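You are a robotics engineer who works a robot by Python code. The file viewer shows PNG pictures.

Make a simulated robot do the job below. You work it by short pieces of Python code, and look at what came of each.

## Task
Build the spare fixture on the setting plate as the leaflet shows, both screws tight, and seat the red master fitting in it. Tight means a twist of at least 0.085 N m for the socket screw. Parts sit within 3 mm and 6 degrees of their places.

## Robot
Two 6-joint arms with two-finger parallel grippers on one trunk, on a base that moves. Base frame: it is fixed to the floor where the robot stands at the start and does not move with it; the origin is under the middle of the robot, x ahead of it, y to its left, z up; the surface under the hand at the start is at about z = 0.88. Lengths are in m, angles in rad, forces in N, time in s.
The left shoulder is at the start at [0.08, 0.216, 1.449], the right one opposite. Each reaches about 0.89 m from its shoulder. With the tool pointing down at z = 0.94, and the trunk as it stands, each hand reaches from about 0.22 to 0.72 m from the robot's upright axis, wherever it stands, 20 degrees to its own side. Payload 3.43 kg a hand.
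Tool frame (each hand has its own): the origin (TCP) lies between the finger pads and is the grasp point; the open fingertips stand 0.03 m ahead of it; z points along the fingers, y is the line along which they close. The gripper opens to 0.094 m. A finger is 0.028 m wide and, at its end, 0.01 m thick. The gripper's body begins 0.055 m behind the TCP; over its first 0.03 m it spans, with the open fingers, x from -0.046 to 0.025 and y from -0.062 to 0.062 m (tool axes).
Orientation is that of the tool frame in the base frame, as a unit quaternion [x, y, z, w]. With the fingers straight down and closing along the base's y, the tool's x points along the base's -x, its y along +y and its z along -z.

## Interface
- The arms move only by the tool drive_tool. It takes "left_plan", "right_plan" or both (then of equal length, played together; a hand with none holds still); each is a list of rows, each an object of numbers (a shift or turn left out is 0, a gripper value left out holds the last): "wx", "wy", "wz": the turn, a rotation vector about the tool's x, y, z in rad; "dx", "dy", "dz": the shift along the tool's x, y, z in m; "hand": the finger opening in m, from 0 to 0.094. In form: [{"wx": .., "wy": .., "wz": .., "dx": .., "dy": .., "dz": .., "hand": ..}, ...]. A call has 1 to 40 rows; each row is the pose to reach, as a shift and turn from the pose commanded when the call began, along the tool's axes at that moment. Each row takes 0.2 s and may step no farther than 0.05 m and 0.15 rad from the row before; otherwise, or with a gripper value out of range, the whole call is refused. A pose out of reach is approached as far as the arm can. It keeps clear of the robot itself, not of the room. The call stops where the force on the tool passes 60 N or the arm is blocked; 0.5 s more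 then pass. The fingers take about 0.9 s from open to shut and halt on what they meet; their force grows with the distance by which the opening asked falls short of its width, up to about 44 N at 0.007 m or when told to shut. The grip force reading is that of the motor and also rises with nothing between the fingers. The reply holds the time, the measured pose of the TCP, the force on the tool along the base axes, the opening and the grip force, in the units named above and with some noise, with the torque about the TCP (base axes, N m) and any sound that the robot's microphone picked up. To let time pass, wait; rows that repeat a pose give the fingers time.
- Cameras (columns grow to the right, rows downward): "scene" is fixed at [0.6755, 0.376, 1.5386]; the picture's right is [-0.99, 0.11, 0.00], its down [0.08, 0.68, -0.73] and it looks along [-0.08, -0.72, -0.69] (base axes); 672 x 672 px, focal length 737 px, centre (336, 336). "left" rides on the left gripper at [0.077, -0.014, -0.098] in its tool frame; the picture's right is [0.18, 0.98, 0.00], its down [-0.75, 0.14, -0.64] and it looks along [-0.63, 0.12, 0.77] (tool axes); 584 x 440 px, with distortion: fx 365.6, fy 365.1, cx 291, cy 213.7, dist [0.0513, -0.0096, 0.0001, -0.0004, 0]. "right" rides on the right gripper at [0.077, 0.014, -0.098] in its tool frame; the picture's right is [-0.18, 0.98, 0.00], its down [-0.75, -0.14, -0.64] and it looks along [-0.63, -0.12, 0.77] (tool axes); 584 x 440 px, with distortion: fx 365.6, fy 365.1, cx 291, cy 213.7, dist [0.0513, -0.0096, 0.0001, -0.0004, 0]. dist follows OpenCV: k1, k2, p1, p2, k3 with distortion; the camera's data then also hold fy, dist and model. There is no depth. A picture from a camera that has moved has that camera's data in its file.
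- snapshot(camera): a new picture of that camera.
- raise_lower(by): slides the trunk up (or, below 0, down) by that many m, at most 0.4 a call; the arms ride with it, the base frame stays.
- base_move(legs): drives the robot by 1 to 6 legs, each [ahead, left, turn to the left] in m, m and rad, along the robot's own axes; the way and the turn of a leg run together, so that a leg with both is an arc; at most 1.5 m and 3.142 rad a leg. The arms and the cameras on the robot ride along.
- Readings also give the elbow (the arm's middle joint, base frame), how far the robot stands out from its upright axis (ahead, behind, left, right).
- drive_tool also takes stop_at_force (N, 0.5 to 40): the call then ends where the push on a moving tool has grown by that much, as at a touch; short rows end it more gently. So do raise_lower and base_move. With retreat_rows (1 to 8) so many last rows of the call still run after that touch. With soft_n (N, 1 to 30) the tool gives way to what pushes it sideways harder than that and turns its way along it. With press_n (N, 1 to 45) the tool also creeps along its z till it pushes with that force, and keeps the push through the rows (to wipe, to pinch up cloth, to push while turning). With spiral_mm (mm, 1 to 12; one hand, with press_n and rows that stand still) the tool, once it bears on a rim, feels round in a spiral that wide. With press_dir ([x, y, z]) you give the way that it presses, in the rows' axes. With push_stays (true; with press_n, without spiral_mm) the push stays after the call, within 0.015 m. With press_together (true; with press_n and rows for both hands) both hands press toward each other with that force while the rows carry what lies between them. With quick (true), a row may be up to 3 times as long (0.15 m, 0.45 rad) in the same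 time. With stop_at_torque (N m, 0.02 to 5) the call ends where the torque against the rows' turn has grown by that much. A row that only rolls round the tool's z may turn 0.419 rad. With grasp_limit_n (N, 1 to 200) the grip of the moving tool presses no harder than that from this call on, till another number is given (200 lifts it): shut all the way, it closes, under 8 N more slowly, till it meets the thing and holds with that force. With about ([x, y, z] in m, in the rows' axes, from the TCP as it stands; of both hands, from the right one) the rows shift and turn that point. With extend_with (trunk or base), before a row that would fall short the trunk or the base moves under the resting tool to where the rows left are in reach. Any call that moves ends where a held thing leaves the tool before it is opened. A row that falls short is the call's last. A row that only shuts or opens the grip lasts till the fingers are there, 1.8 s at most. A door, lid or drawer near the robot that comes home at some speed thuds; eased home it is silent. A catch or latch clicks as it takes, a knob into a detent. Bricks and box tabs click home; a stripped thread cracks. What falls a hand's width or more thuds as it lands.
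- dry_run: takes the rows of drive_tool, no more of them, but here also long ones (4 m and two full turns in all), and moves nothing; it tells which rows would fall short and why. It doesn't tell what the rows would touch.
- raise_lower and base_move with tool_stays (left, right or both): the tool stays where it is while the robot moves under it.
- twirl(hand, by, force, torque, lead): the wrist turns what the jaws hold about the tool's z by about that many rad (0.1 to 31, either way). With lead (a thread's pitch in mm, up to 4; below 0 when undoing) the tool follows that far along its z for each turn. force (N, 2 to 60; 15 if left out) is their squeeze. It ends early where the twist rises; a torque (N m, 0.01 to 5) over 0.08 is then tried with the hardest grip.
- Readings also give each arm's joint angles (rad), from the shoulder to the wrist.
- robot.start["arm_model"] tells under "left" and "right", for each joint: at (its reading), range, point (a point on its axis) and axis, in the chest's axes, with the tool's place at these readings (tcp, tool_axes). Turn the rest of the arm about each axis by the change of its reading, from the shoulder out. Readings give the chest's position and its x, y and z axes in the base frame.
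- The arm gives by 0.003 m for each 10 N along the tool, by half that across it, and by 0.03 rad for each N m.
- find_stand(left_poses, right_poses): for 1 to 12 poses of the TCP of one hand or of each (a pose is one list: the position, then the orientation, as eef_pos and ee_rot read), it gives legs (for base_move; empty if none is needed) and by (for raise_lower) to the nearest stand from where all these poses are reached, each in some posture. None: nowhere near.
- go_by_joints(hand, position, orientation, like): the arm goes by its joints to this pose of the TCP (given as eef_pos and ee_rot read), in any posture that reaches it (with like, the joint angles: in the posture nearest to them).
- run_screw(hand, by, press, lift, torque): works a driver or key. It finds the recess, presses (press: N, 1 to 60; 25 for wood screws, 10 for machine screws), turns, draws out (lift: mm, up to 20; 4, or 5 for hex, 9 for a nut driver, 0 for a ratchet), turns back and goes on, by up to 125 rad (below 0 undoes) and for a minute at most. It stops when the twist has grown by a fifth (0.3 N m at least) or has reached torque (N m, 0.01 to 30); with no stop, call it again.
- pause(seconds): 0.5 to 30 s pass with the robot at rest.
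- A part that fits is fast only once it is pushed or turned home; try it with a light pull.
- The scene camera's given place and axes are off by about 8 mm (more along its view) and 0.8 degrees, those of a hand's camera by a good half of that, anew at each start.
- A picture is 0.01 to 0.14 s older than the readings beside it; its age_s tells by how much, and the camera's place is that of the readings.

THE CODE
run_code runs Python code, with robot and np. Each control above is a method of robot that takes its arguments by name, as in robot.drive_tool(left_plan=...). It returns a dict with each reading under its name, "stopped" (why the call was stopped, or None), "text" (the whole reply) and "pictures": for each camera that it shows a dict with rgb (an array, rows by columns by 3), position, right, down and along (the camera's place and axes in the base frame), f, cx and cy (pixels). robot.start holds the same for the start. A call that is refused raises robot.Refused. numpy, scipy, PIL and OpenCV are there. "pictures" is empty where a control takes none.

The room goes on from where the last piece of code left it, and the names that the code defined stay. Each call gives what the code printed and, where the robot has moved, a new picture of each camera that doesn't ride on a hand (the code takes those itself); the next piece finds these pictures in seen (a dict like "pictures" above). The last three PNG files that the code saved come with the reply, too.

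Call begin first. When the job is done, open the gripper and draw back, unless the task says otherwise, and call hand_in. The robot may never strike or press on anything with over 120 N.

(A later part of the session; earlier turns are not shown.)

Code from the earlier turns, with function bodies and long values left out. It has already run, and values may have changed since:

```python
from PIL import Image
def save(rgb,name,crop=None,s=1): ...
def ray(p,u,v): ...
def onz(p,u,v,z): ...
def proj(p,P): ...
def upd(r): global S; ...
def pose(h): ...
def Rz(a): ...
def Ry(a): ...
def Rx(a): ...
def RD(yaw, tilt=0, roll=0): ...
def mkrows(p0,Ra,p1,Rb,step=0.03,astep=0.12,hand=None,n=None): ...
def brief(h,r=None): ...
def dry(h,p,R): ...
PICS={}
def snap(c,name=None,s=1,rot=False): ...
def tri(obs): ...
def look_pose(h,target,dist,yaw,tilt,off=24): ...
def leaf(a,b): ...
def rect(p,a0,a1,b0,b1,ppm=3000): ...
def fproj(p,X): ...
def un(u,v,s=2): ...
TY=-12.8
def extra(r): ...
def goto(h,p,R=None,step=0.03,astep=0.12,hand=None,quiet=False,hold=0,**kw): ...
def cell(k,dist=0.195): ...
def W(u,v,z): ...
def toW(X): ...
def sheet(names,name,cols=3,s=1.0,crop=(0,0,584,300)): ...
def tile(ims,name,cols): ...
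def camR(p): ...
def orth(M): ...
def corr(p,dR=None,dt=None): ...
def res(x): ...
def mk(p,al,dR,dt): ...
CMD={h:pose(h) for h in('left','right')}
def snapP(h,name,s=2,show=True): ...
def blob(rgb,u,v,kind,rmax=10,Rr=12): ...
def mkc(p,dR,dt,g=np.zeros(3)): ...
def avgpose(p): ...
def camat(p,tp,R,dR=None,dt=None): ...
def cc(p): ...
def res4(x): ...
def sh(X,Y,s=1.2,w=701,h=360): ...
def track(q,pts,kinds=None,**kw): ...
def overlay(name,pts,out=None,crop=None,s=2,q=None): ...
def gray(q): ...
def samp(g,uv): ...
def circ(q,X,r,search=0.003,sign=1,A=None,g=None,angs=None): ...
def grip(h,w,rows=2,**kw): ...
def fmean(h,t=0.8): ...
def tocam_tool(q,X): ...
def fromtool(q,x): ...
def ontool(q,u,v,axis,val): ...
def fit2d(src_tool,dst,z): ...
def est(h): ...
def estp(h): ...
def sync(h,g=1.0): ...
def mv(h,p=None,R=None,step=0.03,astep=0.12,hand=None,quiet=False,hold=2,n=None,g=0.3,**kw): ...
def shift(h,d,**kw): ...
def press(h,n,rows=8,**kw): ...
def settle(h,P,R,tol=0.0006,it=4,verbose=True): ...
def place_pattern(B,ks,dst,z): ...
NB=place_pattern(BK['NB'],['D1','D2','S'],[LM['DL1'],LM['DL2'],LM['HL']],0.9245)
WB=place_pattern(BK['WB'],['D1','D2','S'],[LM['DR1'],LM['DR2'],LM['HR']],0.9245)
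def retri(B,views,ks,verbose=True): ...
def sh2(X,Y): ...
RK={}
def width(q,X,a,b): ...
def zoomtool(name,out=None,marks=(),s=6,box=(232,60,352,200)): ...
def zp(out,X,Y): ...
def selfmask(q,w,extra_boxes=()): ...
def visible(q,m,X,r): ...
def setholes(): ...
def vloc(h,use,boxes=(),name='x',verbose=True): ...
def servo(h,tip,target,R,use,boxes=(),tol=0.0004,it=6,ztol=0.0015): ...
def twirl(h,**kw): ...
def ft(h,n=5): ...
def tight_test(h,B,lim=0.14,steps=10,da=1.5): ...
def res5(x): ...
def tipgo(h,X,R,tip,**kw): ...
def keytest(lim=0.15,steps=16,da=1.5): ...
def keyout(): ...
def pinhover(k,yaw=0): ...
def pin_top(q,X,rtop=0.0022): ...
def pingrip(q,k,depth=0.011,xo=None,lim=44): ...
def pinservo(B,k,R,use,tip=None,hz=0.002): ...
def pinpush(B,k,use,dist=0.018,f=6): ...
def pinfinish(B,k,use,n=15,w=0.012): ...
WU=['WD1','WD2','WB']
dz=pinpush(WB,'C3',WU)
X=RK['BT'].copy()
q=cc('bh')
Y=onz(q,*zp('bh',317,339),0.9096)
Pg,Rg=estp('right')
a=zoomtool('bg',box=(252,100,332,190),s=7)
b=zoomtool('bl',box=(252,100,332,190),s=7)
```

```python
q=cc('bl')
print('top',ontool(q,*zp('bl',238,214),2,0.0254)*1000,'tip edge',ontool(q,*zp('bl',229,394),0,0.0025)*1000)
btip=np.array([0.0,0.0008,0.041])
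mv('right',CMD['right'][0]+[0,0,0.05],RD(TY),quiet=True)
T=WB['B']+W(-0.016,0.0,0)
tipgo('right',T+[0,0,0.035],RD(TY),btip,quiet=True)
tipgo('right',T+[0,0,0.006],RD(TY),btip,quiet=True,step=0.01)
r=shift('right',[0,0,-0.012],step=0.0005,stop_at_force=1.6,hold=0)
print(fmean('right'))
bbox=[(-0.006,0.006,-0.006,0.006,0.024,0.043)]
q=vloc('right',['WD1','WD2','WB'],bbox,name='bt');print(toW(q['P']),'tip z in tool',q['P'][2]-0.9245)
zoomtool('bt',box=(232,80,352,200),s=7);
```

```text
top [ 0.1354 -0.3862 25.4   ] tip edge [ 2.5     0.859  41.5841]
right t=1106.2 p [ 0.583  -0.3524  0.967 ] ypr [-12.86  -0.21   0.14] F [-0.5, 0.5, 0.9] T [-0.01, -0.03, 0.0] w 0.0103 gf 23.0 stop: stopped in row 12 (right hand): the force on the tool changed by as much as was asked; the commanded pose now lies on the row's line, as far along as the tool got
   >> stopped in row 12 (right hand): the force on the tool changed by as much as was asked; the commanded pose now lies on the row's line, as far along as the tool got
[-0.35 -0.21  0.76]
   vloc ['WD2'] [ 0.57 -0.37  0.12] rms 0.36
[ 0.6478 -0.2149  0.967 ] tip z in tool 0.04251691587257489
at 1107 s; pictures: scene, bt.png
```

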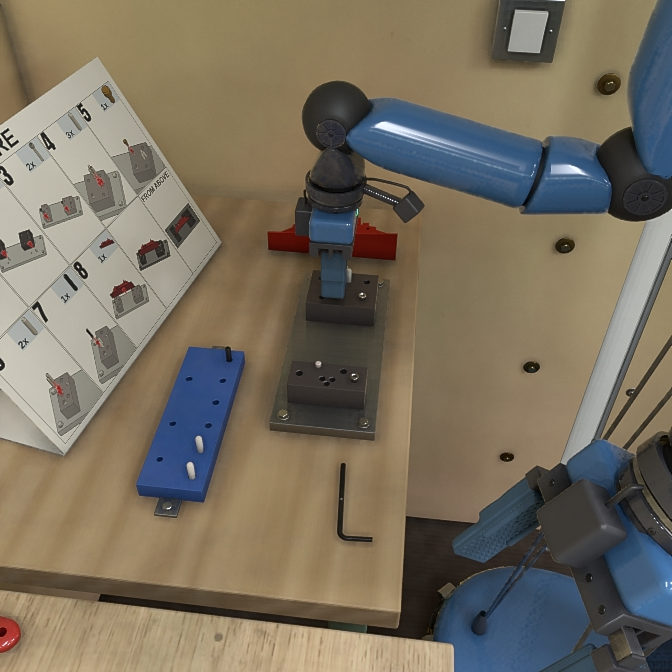

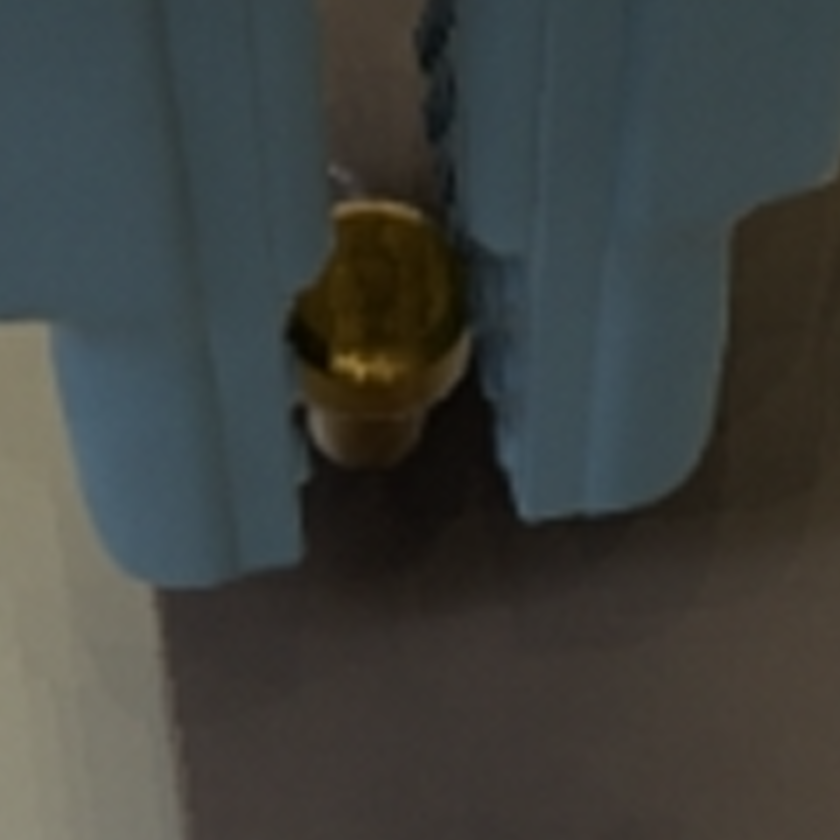

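```python
btip=np.array([-0.0001,0.0007,0.042])
shift('right',[0,0,0.003],g=0,quiet=True)
Rb=RD(TY)@Rx(1.5)
tipgo('right',WB['B']+[0,0,0.003],Rb,btip,quiet=True,step=0.005)
q,d=servo('right',btip,WB['B']+[0,0,0.002],Rb,['WD1','WD2'],bbox,tol=0.0005,ztol=0.001,it=5)
PICS['bs']=PICS['x'];zoomtool('bs',box=(232,80,352,200),s=7,marks=[WB['B']]);
```

```text
vloc ['WD1'] [ 0.38 -0.56  0.18] rms 0.37
  tip err mm [-0.14 -0.35 -1.37] deg [ 0.04 -0.09 -0.35]
   vloc ['WD1'] [ 0.08 -0.48  0.1 ] rms 0.25
  tip err mm [ 0.2  -1.41 -0.1 ] deg [-0.   -0.08 -0.46]
   no holes
  tip err mm [-0.23 -0.1   0.99] deg [-0.01 -0.11  0.08]
at 1110 s; pictures: scene, bs.png
```

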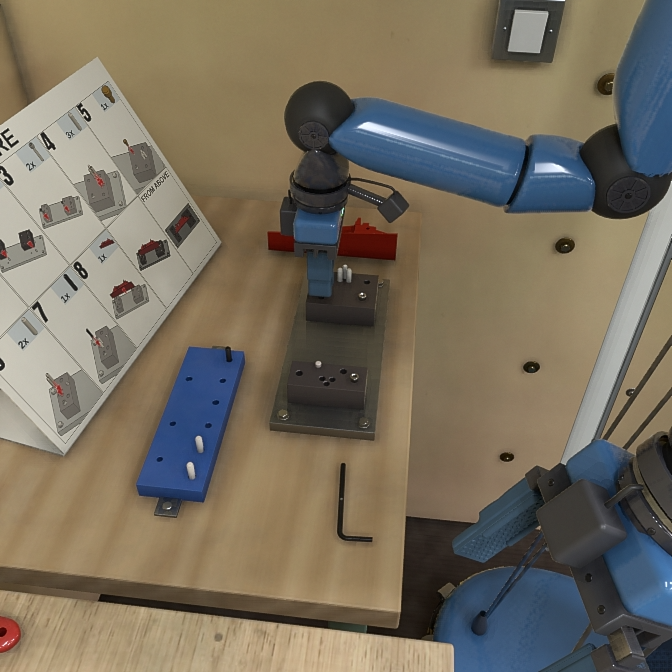

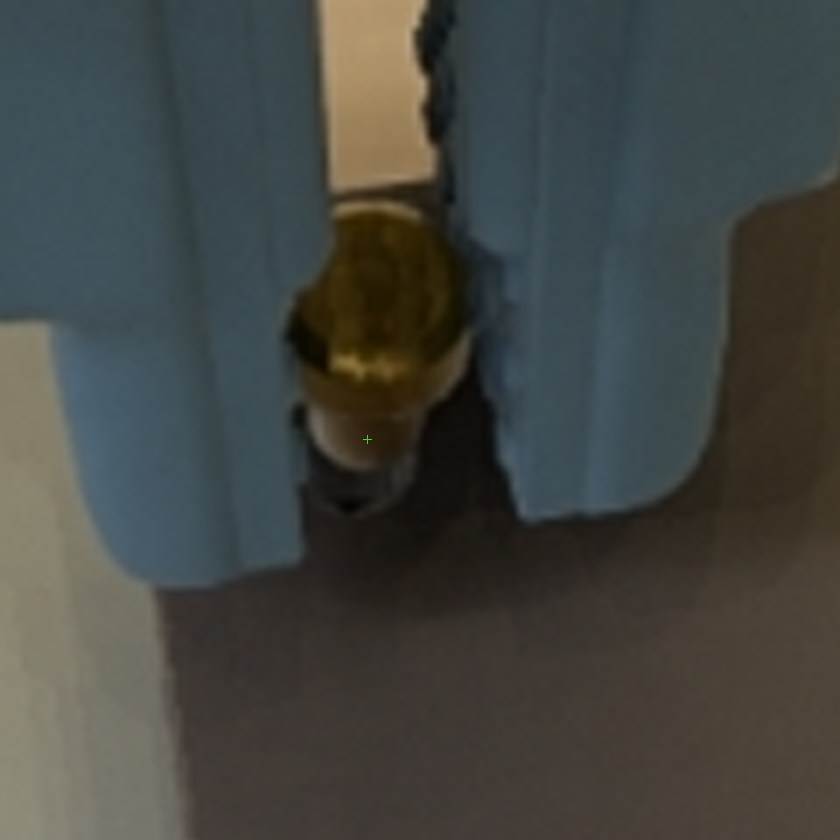

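```python
mv('right',CMD['right'][0]+W(-0.0011,0.0005,0),g=0,quiet=True)
q=vloc('right',['WD1','WD2'],bbox,name='bs');print(toW(fromtool(q,btip)-WB['B'])*1000);zoomtool('bs',box=(252,100,332,180),s=9);
```

```text
no holes
[-0.5627 -0.1167  1.4277]
at 1111 s; pictures: scene, bs.png
```

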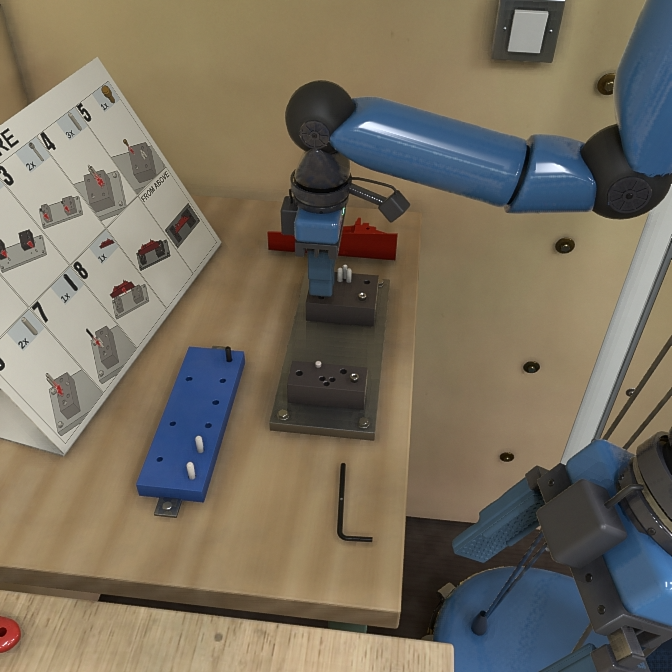

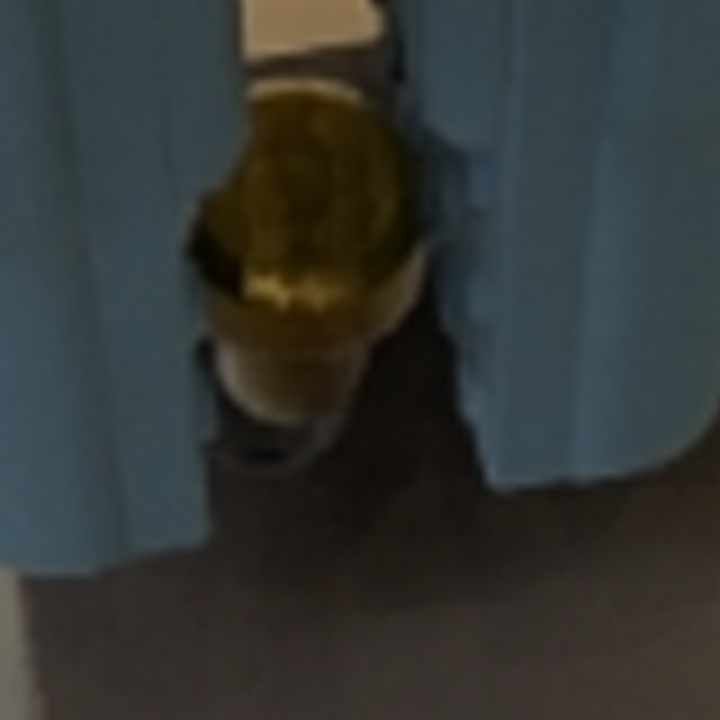

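```python
mv('right',CMD['right'][0]+W(-0.0005,0.0009,0),g=0,quiet=True)
q=vloc('right',['WD1','WD2'],bbox,name='bs');print(toW(fromtool(q,btip)-WB['B'])*1000);zoomtool('bs',box=(252,100,332,180),s=9);
```

```text
no holes
[-1.535   0.7785  2.2929]
at 1112 s; pictures: scene, bs.png
```

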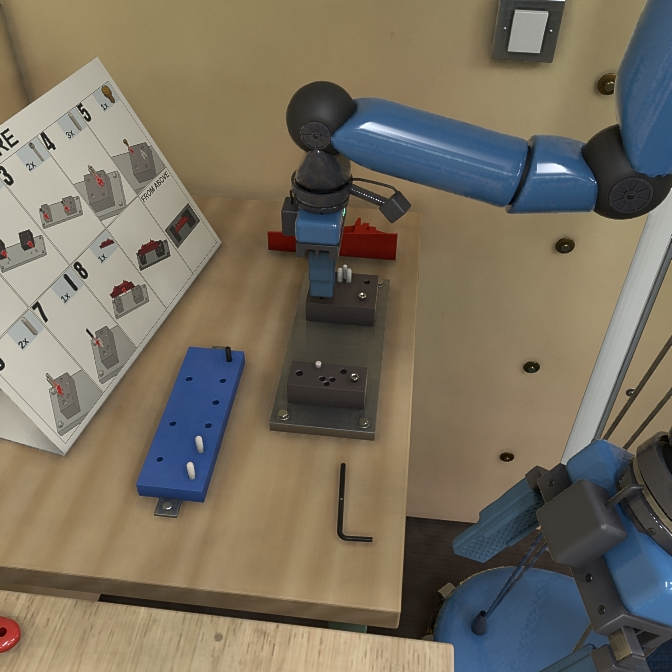

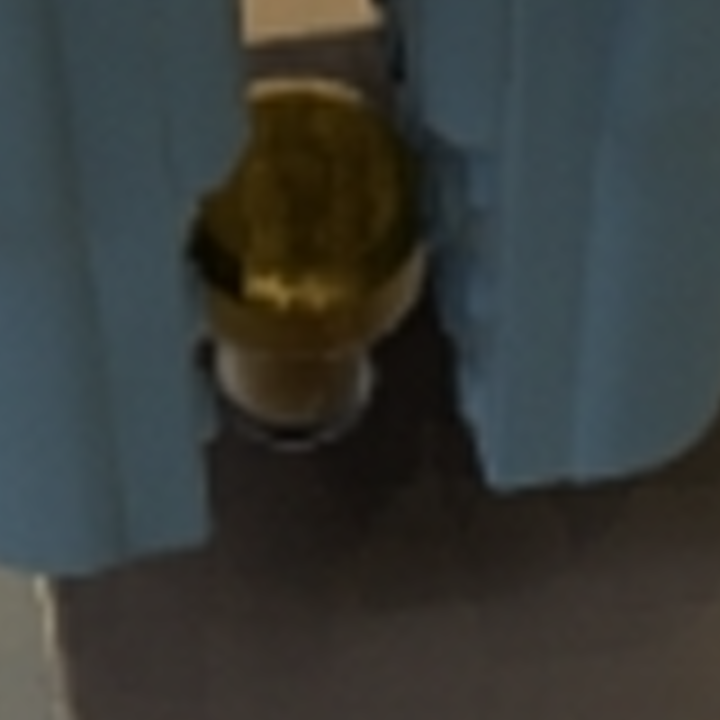

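```python
mv('right',CMD['right'][0]+W(0.0004,-0.0001,0),g=0,quiet=True)
r=mv('right',CMD['right'][0]+[0,0,-0.017],step=0.0005,stop_at_force=5,hold=0)
F=fmean('right');q=vloc('right',['WD1','WD2'],bbox,name='bs');print(F,toW(fromtool(q,btip)-WB['B'])*1000);zoomtool('bs',box=(232,80,352,200),s=7);
```

```text
right t=1114.9 p [ 0.5992 -0.3535  0.9669] ypr [-12.86   0.06  -1.51] F [0.5, -0.5, -0.7] T [-0.01, 0.05, -0.02] w 0.0103 gf 23.0 stop: stopped in row 10 (right hand): the force on the tool changed by as much as was asked; the commanded pose now lies on the row's line, as far along as the tool got
   >> stopped in row 10 (right hand): the force on the tool changed by as much as was asked; the commanded pose now lies on the row's line, as far along as the tool got
   vloc ['WD1'] [-0.51 -0.34 -0.05] rms 0.26
[-0.11 -0.45  0.54] [-1.0679  0.7156 -0.1282]
at 1116 s; pictures: scene, bs.png
```

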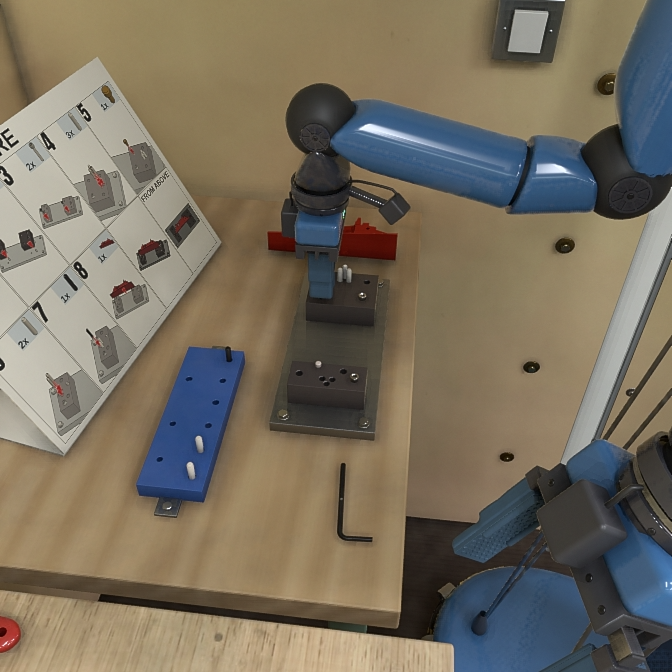

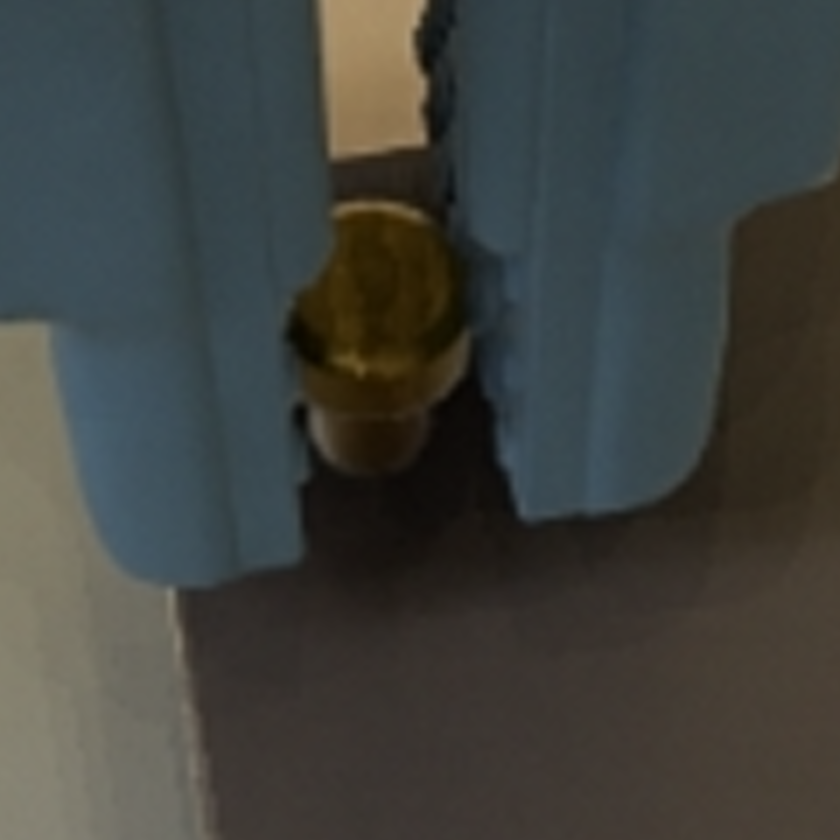

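```python
mv('right',CMD['right'][0]+[0,0,0.0015],g=0,quiet=True)
q,d=servo('right',btip,WB['B']+W(-0.0002,0.0002,0.001),Rb,['WD1','WD2'],bbox,tol=0.0004,ztol=0.0008,it=4)
PICS['bs0']=PICS['x'];zoomtool('bs0',box=(252,100,332,180),s=9)
r=mv('right',CMD['right'][0]+[0,0,-0.016],step=0.0005,stop_at_force=5,hold=0)
F=fmean('right');q=vloc('right',['WD1','WD2'],bbox,name='bs');print(F,toW(fromtool(q,btip)-WB['B'])*1000);zoomtool('bs',box=(252,100,332,180),s=9);
```

```text
no holes
  tip err mm [ 1.06 -0.5   0.31] deg [ 0.03 -0.11  0.14]
   vloc ['WD1'] [-0.62 -0.55 -0.03] rms 0.35
  tip err mm [ 0.53 -0.53 -0.1 ] deg [ 0.   -0.11  0.08]
   no holes
  tip err mm [0.24 0.27 0.42] deg [-0.02 -0.05  0.07]
right t=1124.9 p [ 0.5994 -0.3536  0.9553] ypr [-12.99   0.06  -1.51] F [0.4, -0.5, -0.1] T [-0.01, -0.02, -0.01] w 0.0103 gf 23.2 stop: stopped in row 32 (right hand): the force on the tool changed by as much as was asked; the commanded pose now lies on the row's line, as far along as the tool got
   >> stopped in row 32 (right hand): the force on the tool changed by as much as was asked; the commanded pose now lies on the row's line, as far along as the tool got
   vloc ['WD1'] [ 0.29 -0.26  0.14] rms 0.22
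[ 0.06 -0.07  0.79] [  0.2367   0.217  -11.2718]
at 1126 s; pictures: scene, bs0.png, bs.png
```

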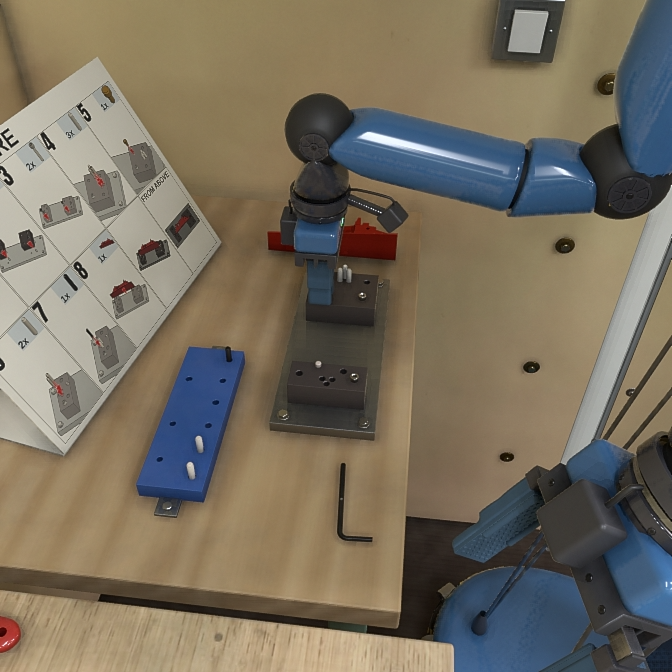

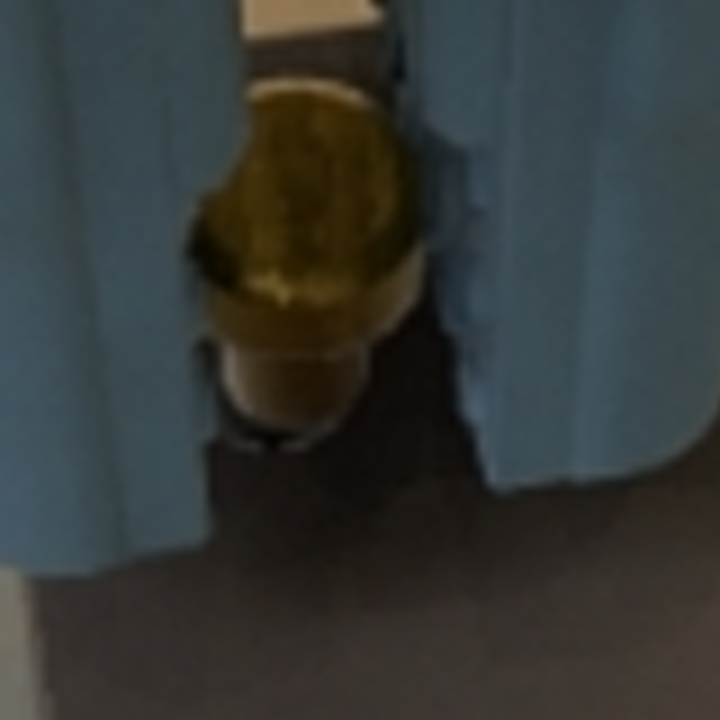

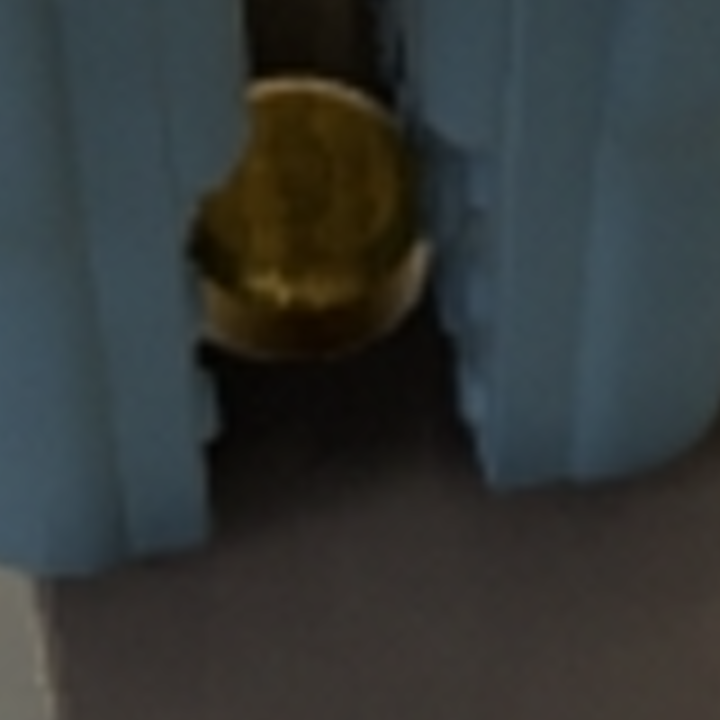

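```python
grip('right',0.018)
mv('right',CMD['right'][0]+[0,0,0.015],step=0.003,quiet=True)
mv('right',WB['B']+[0,0,0.045],RD(TY),quiet=True)
grip('right',0.0)
settle('right',WB['B']+[0,0,0.040],RD(TY),it=0);mv('right',WB['B']+[0,0,0.040],RD(TY),quiet=True)
r=shift('right',[0,0,-0.009],step=0.0005,stop_at_force=3,hold=0)
q=vloc('right',['WD1','WD2'],[],verbose=False);print('head height',q['P'][2]-0.03-0.9245)
press('right',18)
q=vloc('right',['WD1','WD2'],[],verbose=False);print('head height',q['P'][2]-0.03-0.9245)
mv('right',CMD['right'][0]+[0,0,0.04],hand=0.05,step=0.005,quiet=True)
snapP('right','bs',show=False);zoomtool('bs',box=(172,20,352,200),s=5);
```

```text
right t=1126.6 p [ 0.5994 -0.3537  0.9554] ypr [-12.99   0.06  -1.51] F [-0.1, -0.1, 0.8] T [-0.04, 0.0, 0.01] w 0.0181 gf 0.1 stop: None
right t=1130.4 p [ 0.5996 -0.3556  0.969 ] ypr [-12.52  -0.13  -0.1 ] F [-0.7, -0.1, -0.4] T [0.0, 0.03, 0.01] w 0.0002 gf 33.9 stop: None
  err mm [-0.03  0.66 -4.8 ] deg [ 0.07  0.11 -0.32]
right t=1133.7 p [ 0.6003 -0.3554  0.9598] ypr [-12.52  -0.13  -0.1 ] F [-0.4, -0.1, 1.2] T [-0.02, 0.02, 0.03] w 0.0002 gf 34.5 stop: stopped in row 10 (right hand): the force on the tool changed by as much as was asked; the commanded pose now lies on the row's line, as far along as the tool got
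   >> stopped in row 10 (right hand): the force on the tool changed by as much as was asked; the commanded pose now lies on the row's line, as far along as the tool got
head height 0.0058922288773133324
right t=1135.4 p [ 0.6004 -0.3553  0.9597] ypr [-12.86  -0.27  -0.32] F [-2.2, -0.4, 16.0] T [0.01, 0.07, -0.06] w 0.0002 gf 34.6 stop: None
head height 0.005150613638747248
at 1138 s; pictures: scene, bs.png
```

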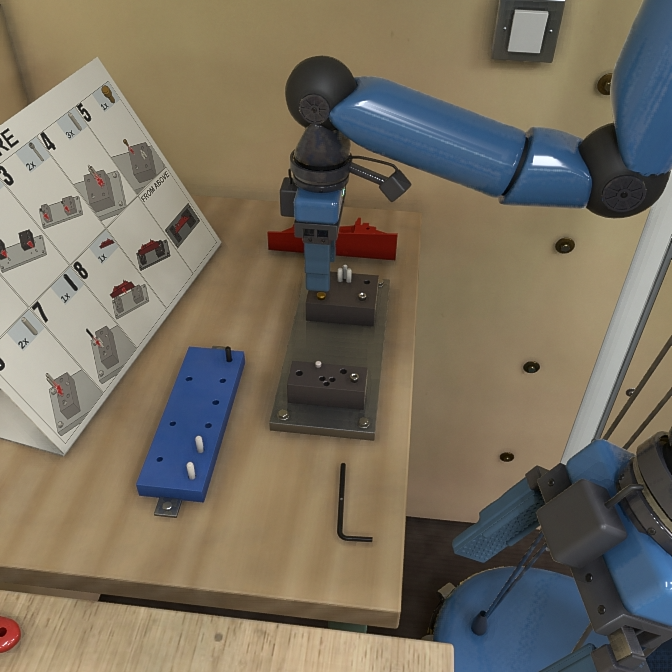

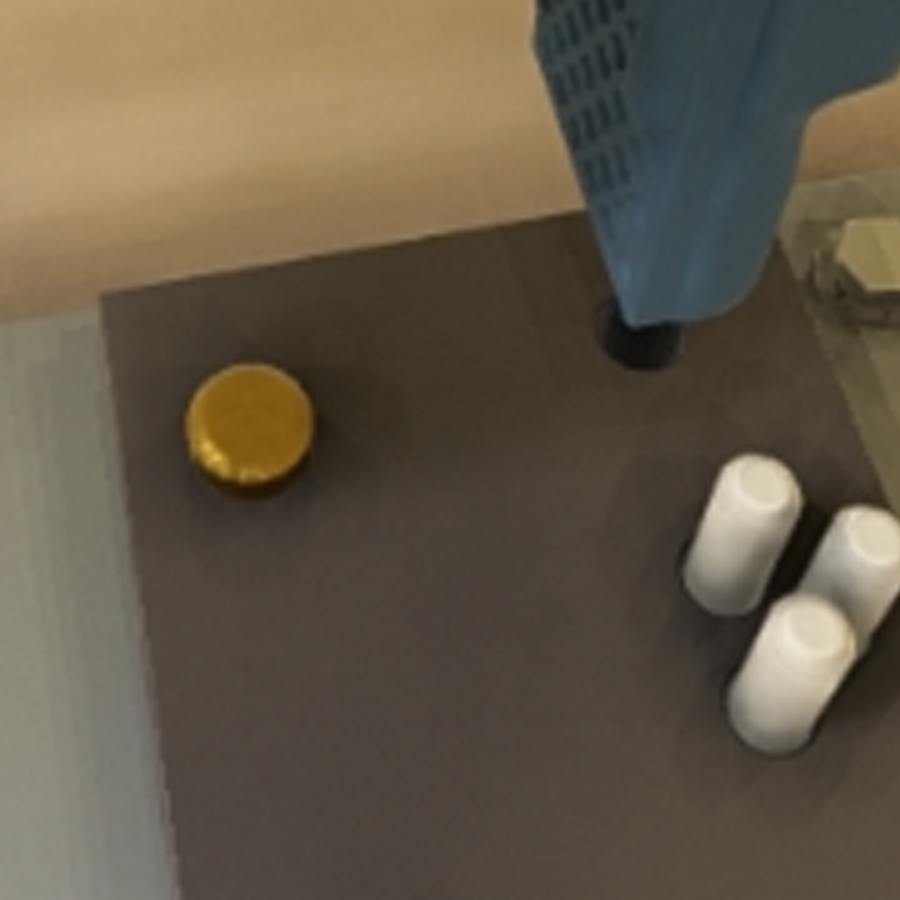

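```python
XO=0.0108
mv('right',W(0.70,-0.12,1.0),RD(TY),quiet=True)
q=pinhover('P2');x=pingrip(q,'P2',lim=30)
```

```text
pin [0.7629 0.0305 0.9208] in tool [10.3297 -1.6264 34.5979] width px 16.644444444444442
  in tool [11.79  0.49 17.68] w 17.8
  in tool [11.55 -0.6  20.23] w 16.2
  in tool [10.68 -0.74 18.63] w 17.5
  in tool [11.    0.27 18.3 ] w 17.8
right t=1150.6 p [ 0.7607 -0.1415  0.9407] ypr [-12.52   0.13   0.1 ] F [-0.1, 0.2, 0.6] T [0.02, 0.04, 0.02] w 0.0055 gf 26.8 stop: None
right t=1153.5 p [ 0.7599 -0.1444  0.9617] ypr [-12.52   0.13   0.1 ] F [-1.1, -0.1, 0.0] T [0.0, -0.03, -0.03] w 0.0055 gf 27.2 stop: None
at 1154 s; pictures: scene, pg.png, pl.png, pgl.png
```

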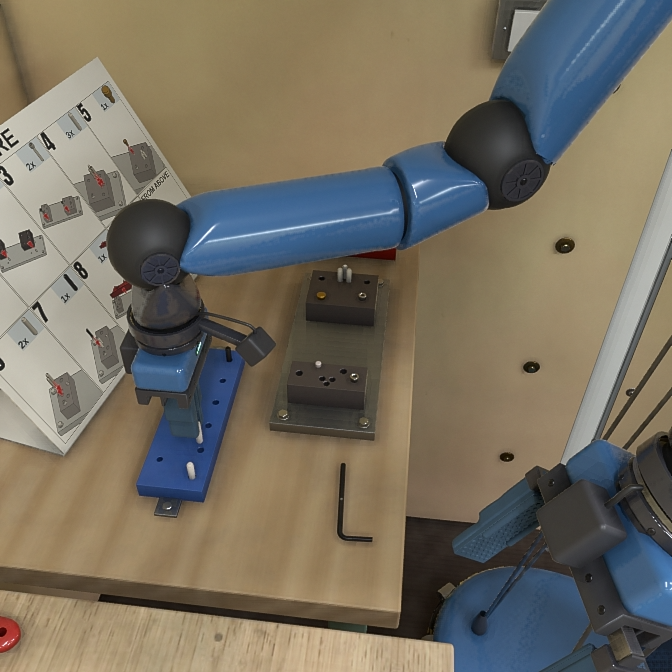

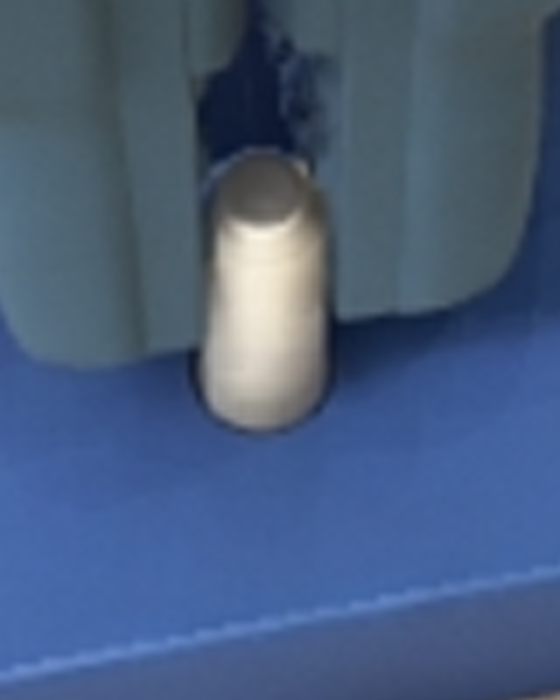

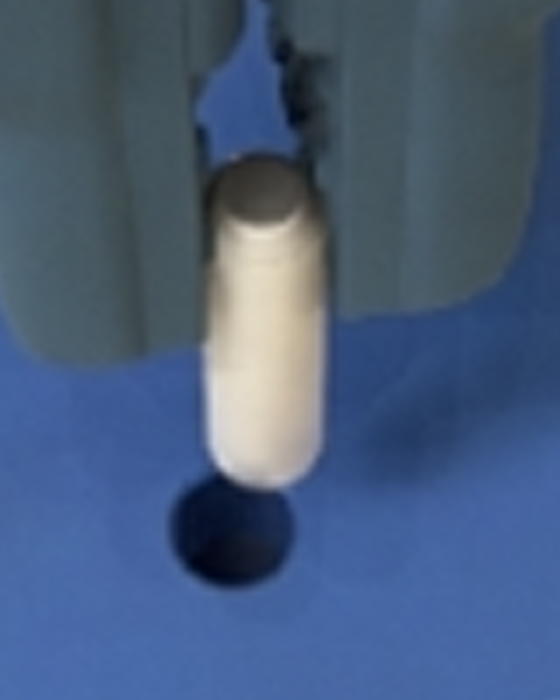

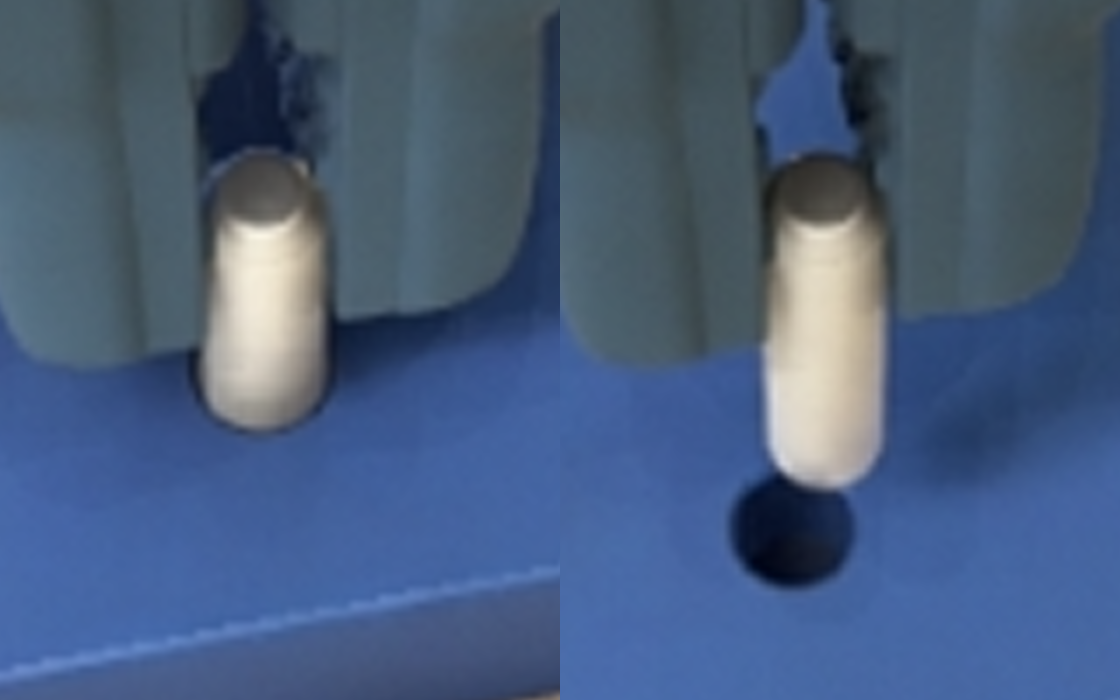

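```python
ptip=np.array([0.0111,0.0005,0.0508])
mv('right',CMD['right'][0]+[0,0,0.04],RD(TY),quiet=True)
tipgo('right',NB['C2']+[0,0,0.025],RD(TY),ptip,quiet=True)
NU=['ND1','ND2','NC3']
q=pinservo(NB,'C2',RD(TY),NU)
```

```text
vloc ['ND2'] [ 0.59 -1.64  0.12] rms 0.85
  tip err mm [ 0.86 -1.93 -1.19] deg [-0.1  -0.08  0.25]
   vloc ['ND2'] [-0.13 -0.57  0.01] rms 0.26
  tip err mm [ 0.71 -0.07 -0.31] deg [-0.02 -0.09  0.24]
   vloc ['ND2'] [ 0.44 -0.37  0.1 ] rms 0.3
  tip err mm [ 0.53 -0.22 -1.17] deg [-0.01 -0.11  0.22]
   vloc ['ND2'] [1.27 0.01 0.13] rms 0.61
  tip err mm [-0.58  0.66  0.45] deg [-0.09 -0.01  0.29]
   vloc ['ND2'] [ 0.96 -0.22  0.13] rms 0.49
  tip err mm [-0.35 -0.49  0.52] deg [-0.11 -0.08  0.28]
   vloc ['ND2'] [ 1.35 -0.72  0.17] rms 0.78
  tip err mm [ 0.67 -0.38 -0.58] deg [-0.05 -0.1   0.21]
   vloc ['ND2'] [0.32 0.02 0.05] rms 0.16
  tip err mm [-0.59  0.46 -0.48] deg [-0.09 -0.08  0.29]
at 1162 s; pictures: scene, ps.png
```

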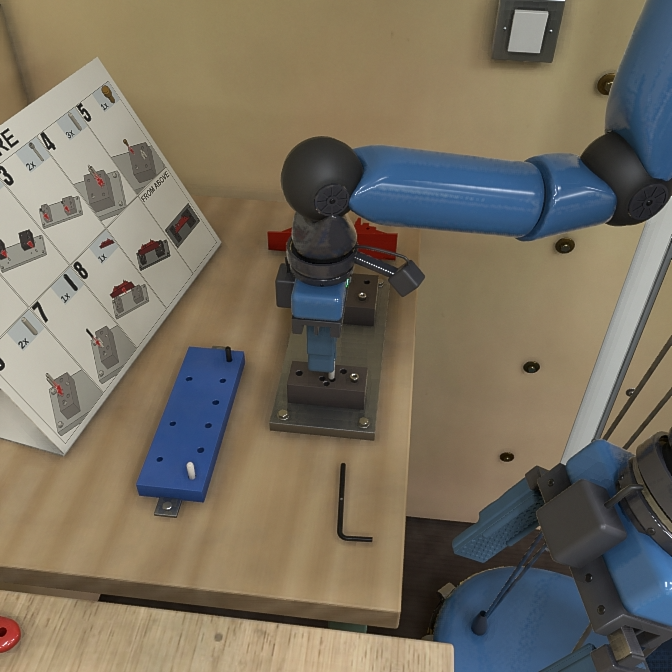

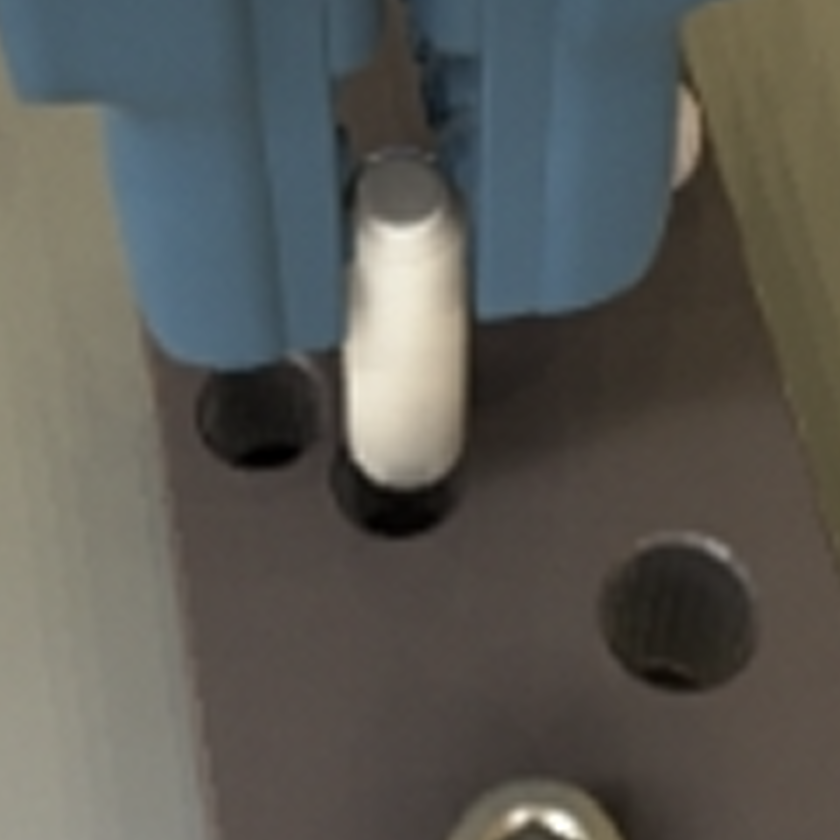

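```python
mv('right',CMD['right'][0]+W(-0.0005,0.0004,0),g=0,quiet=True)
dz=pinpush(NB,'C2',NU)
if dz<-0.012: pinfinish(NB,'C2',NU)
```

```text
right t=1170.9 p [ 0.6116 -0.2097  0.9634] ypr [-13.1    0.11  -0.01] F [0.4, -0.4, -0.3] T [-0.01, 0.0, -0.03] w 0.0055 gf 27.2 stop: stopped in row 37 (right hand): the force on the tool changed by as much as was asked; the commanded pose now lies on the row's line, as far along as the tool got
   >> stopped in row 37 (right hand): the force on the tool changed by as much as was asked; the commanded pose now lies on the row's line, as far along as the tool got
   vloc ['ND2'] [ 0.42 -0.01  0.08] rms 0.21
F [ 0.14 -0.33  0.5 ] tip rel hole [ -0.414    0.5419 -12.6085]
right t=1173.5 p [ 0.6115 -0.2095  0.9632] ypr [-13.1    0.11  -0.01] F [-1.5, -1.5, 15.1] T [-0.01, 0.22, 0.01] w 0.0055 gf 26.6 stop: None
pressed: tip rel hole [ -0.3995   0.5843 -12.7907]
right t=1175.4 p [ 0.6121 -0.2097  0.9632] ypr [-12.97   0.46  -0.05] F [0.6, -0.2, 0.2] T [0.02, 0.02, 0.02] w 0.0126 gf 0.1 stop: None
at 1178 s; pictures: scene, pi.png, pf.png
```

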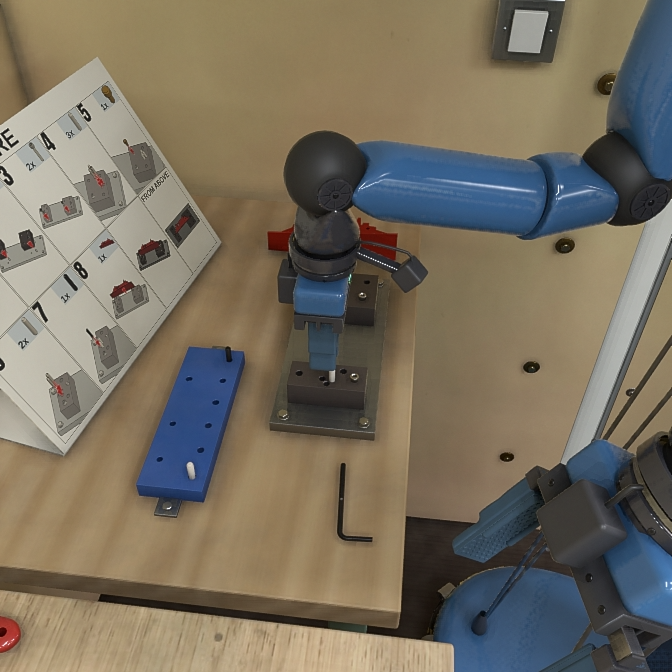

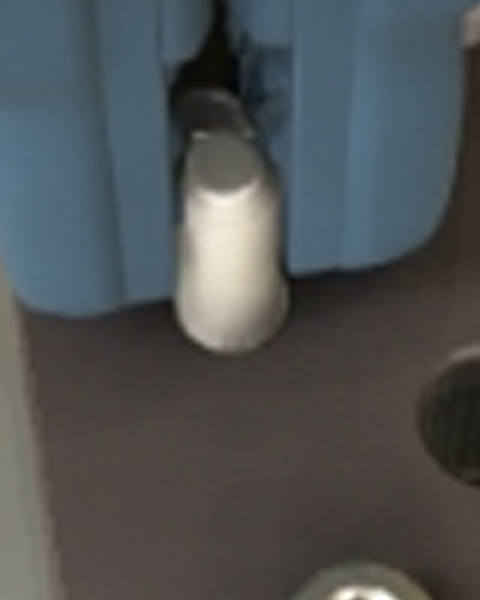

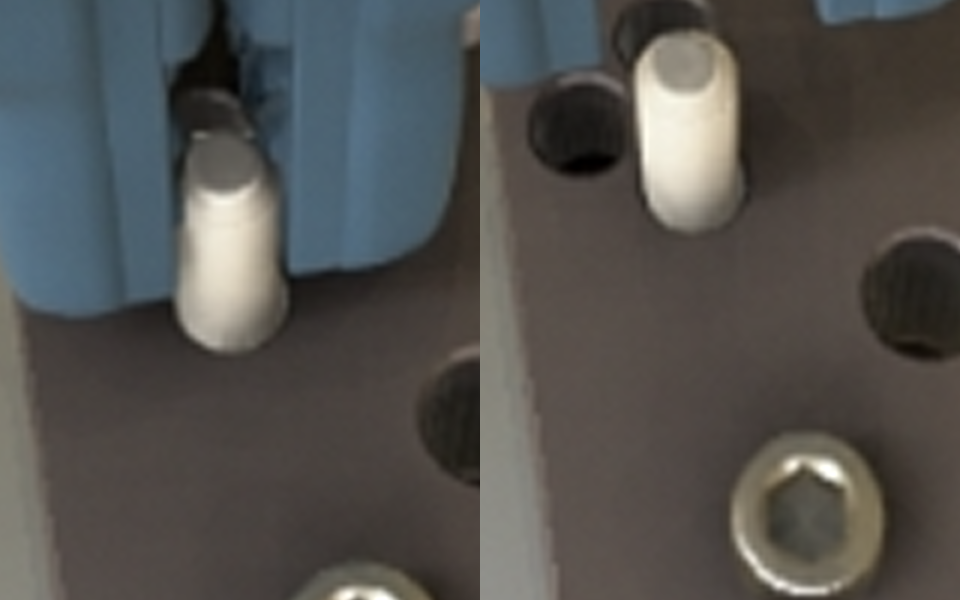

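```python
mv('right',CMD['right'][0]+[0,0,0.012],quiet=True)
q=pinhover('P1');x=pingrip(q,'P1',lim=30)
save(np.array(Image.open('pgl.png')),'pgl')
```

```text
pin [0.7629 0.0649 0.9208] in tool [10.6667  0.0046 35.3544] width px 16.427777777777777
  in tool [11.67  0.43 17.48] w 18.2
  in tool [10.04 -0.53 19.55] w 16.8
  in tool [11.46  0.33 18.53] w 17.8
  in tool [10.97  0.41 18.09] w 17.5
right t=1188.1 p [ 0.7692 -0.1081  0.9387] ypr [-12.97   0.03   0.23] F [-0.6, 0.5, 0.3] T [0.04, -0.01, -0.02] w 0.0054 gf 27.6 stop: None
right t=1191.0 p [ 0.7685 -0.1077  0.9618] ypr [-12.97   0.03   0.23] F [-0.5, -0.3, 0.4] T [0.02, 0.01, -0.02] w 0.0054 gf 28.3 stop: None
at 1191 s; pictures: scene, pg.png, pl.png, pgl.png
```

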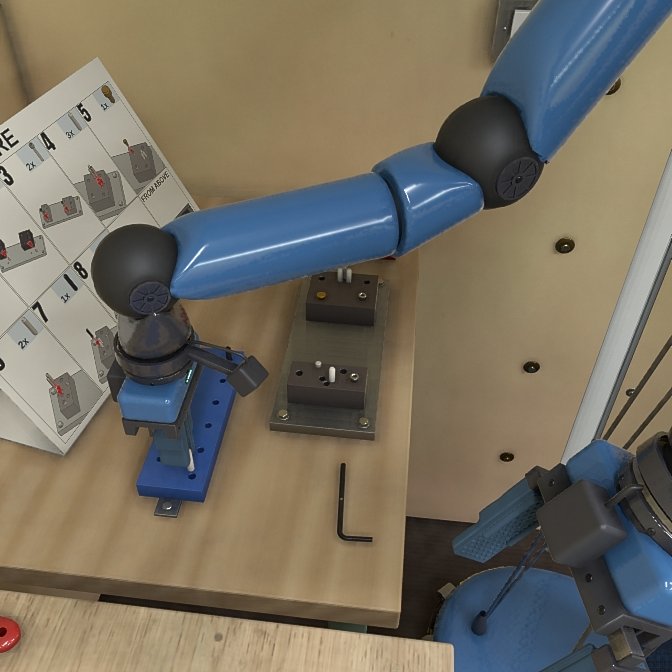

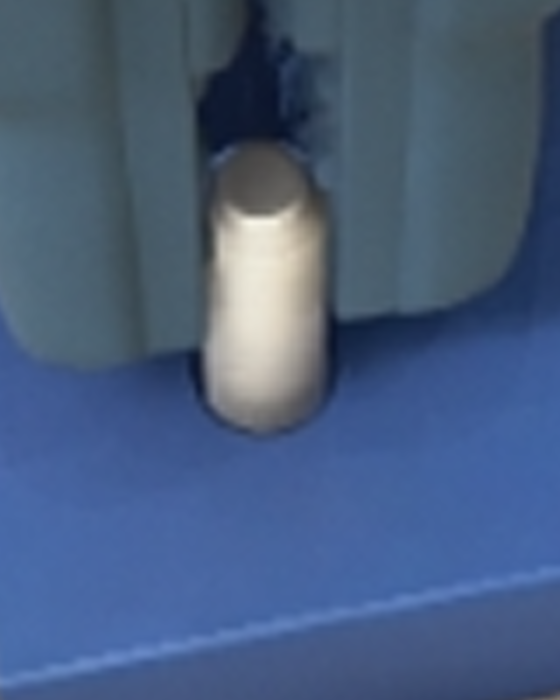

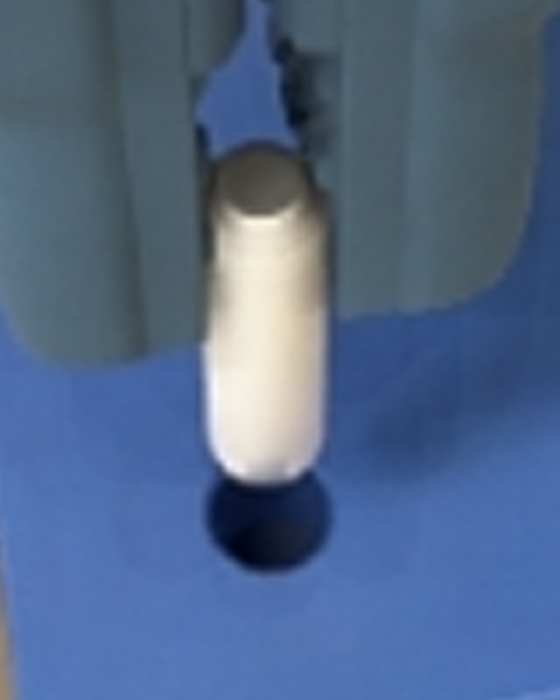

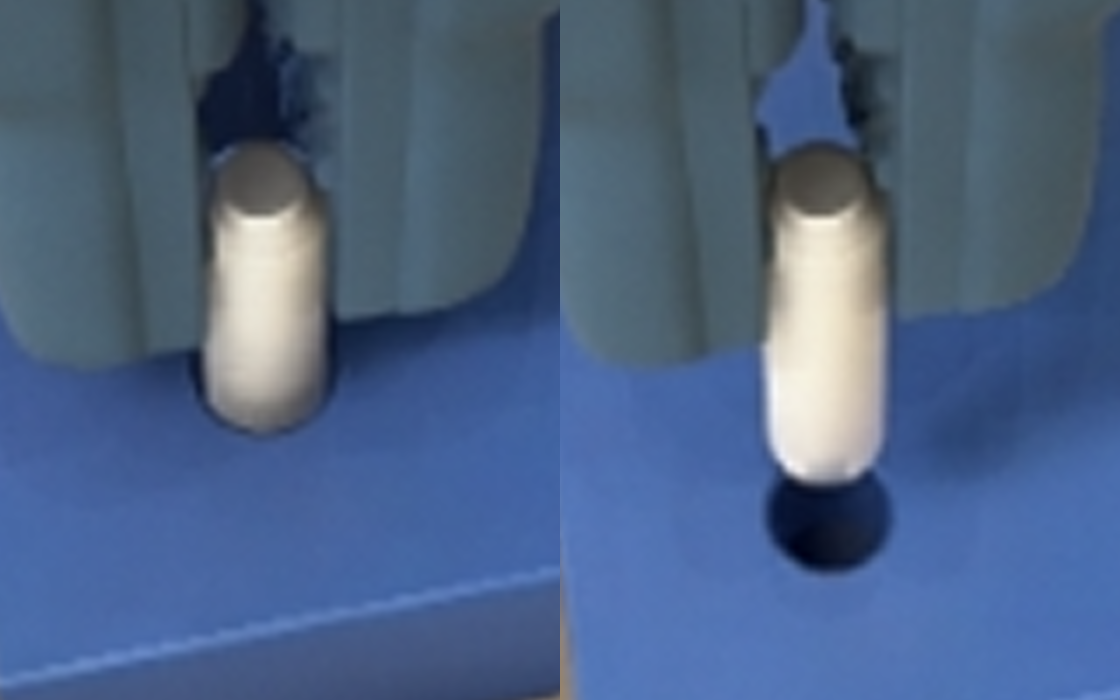

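```python
ptip=np.array([0.0109,0.0004,0.0505])
mv('right',CMD['right'][0]+[0,0,0.045],RD(TY),quiet=True)
tipgo('right',NB['C1']+[0,0,0.028],RD(TY),ptip,quiet=True)
q=pinservo(NB,'C1',RD(TY),NU)
```

```text
vloc ['ND2', 'NC3'] [ 0.34 -0.41  0.24] rms 0.39
  tip err mm [-1.98  0.79 -0.99] deg [ 0.04  0.04 -0.21]
   vloc ['ND2'] [ 0.43 -0.77  0.09] rms 0.45
  tip err mm [ 1.08  0.54 -0.31] deg [ 0.02 -0.02 -0.24]
   vloc ['ND2'] [ 0.6  -0.71  0.1 ] rms 0.48
  tip err mm [ 0.68  0.48 -0.38] deg [ 0.02 -0.01 -0.24]
   vloc ['ND2'] [-0.32 -0.5  -0.  ] rms 0.26
  tip err mm [-0.33  0.21 -1.2 ] deg [-0.01  0.02 -0.17]
   vloc ['ND2'] [-0.28 -0.42 -0.  ] rms 0.22
  tip err mm [-0.16  0.19 -1.1 ] deg [-0.01  0.02 -0.23]
   vloc ['ND2'] [ 0.45 -0.29  0.08] rms 0.28
  tip err mm [-0.32 -0.67  0.18] deg [ 0.02  0.05 -0.2 ]
   vloc ['ND2'] [ 0.44 -0.33  0.08] rms 0.29
  tip err mm [-0.34 -0.59  0.13] deg [ 0.02  0.05 -0.2 ]
at 1200 s; pictures: scene, ps.png
```

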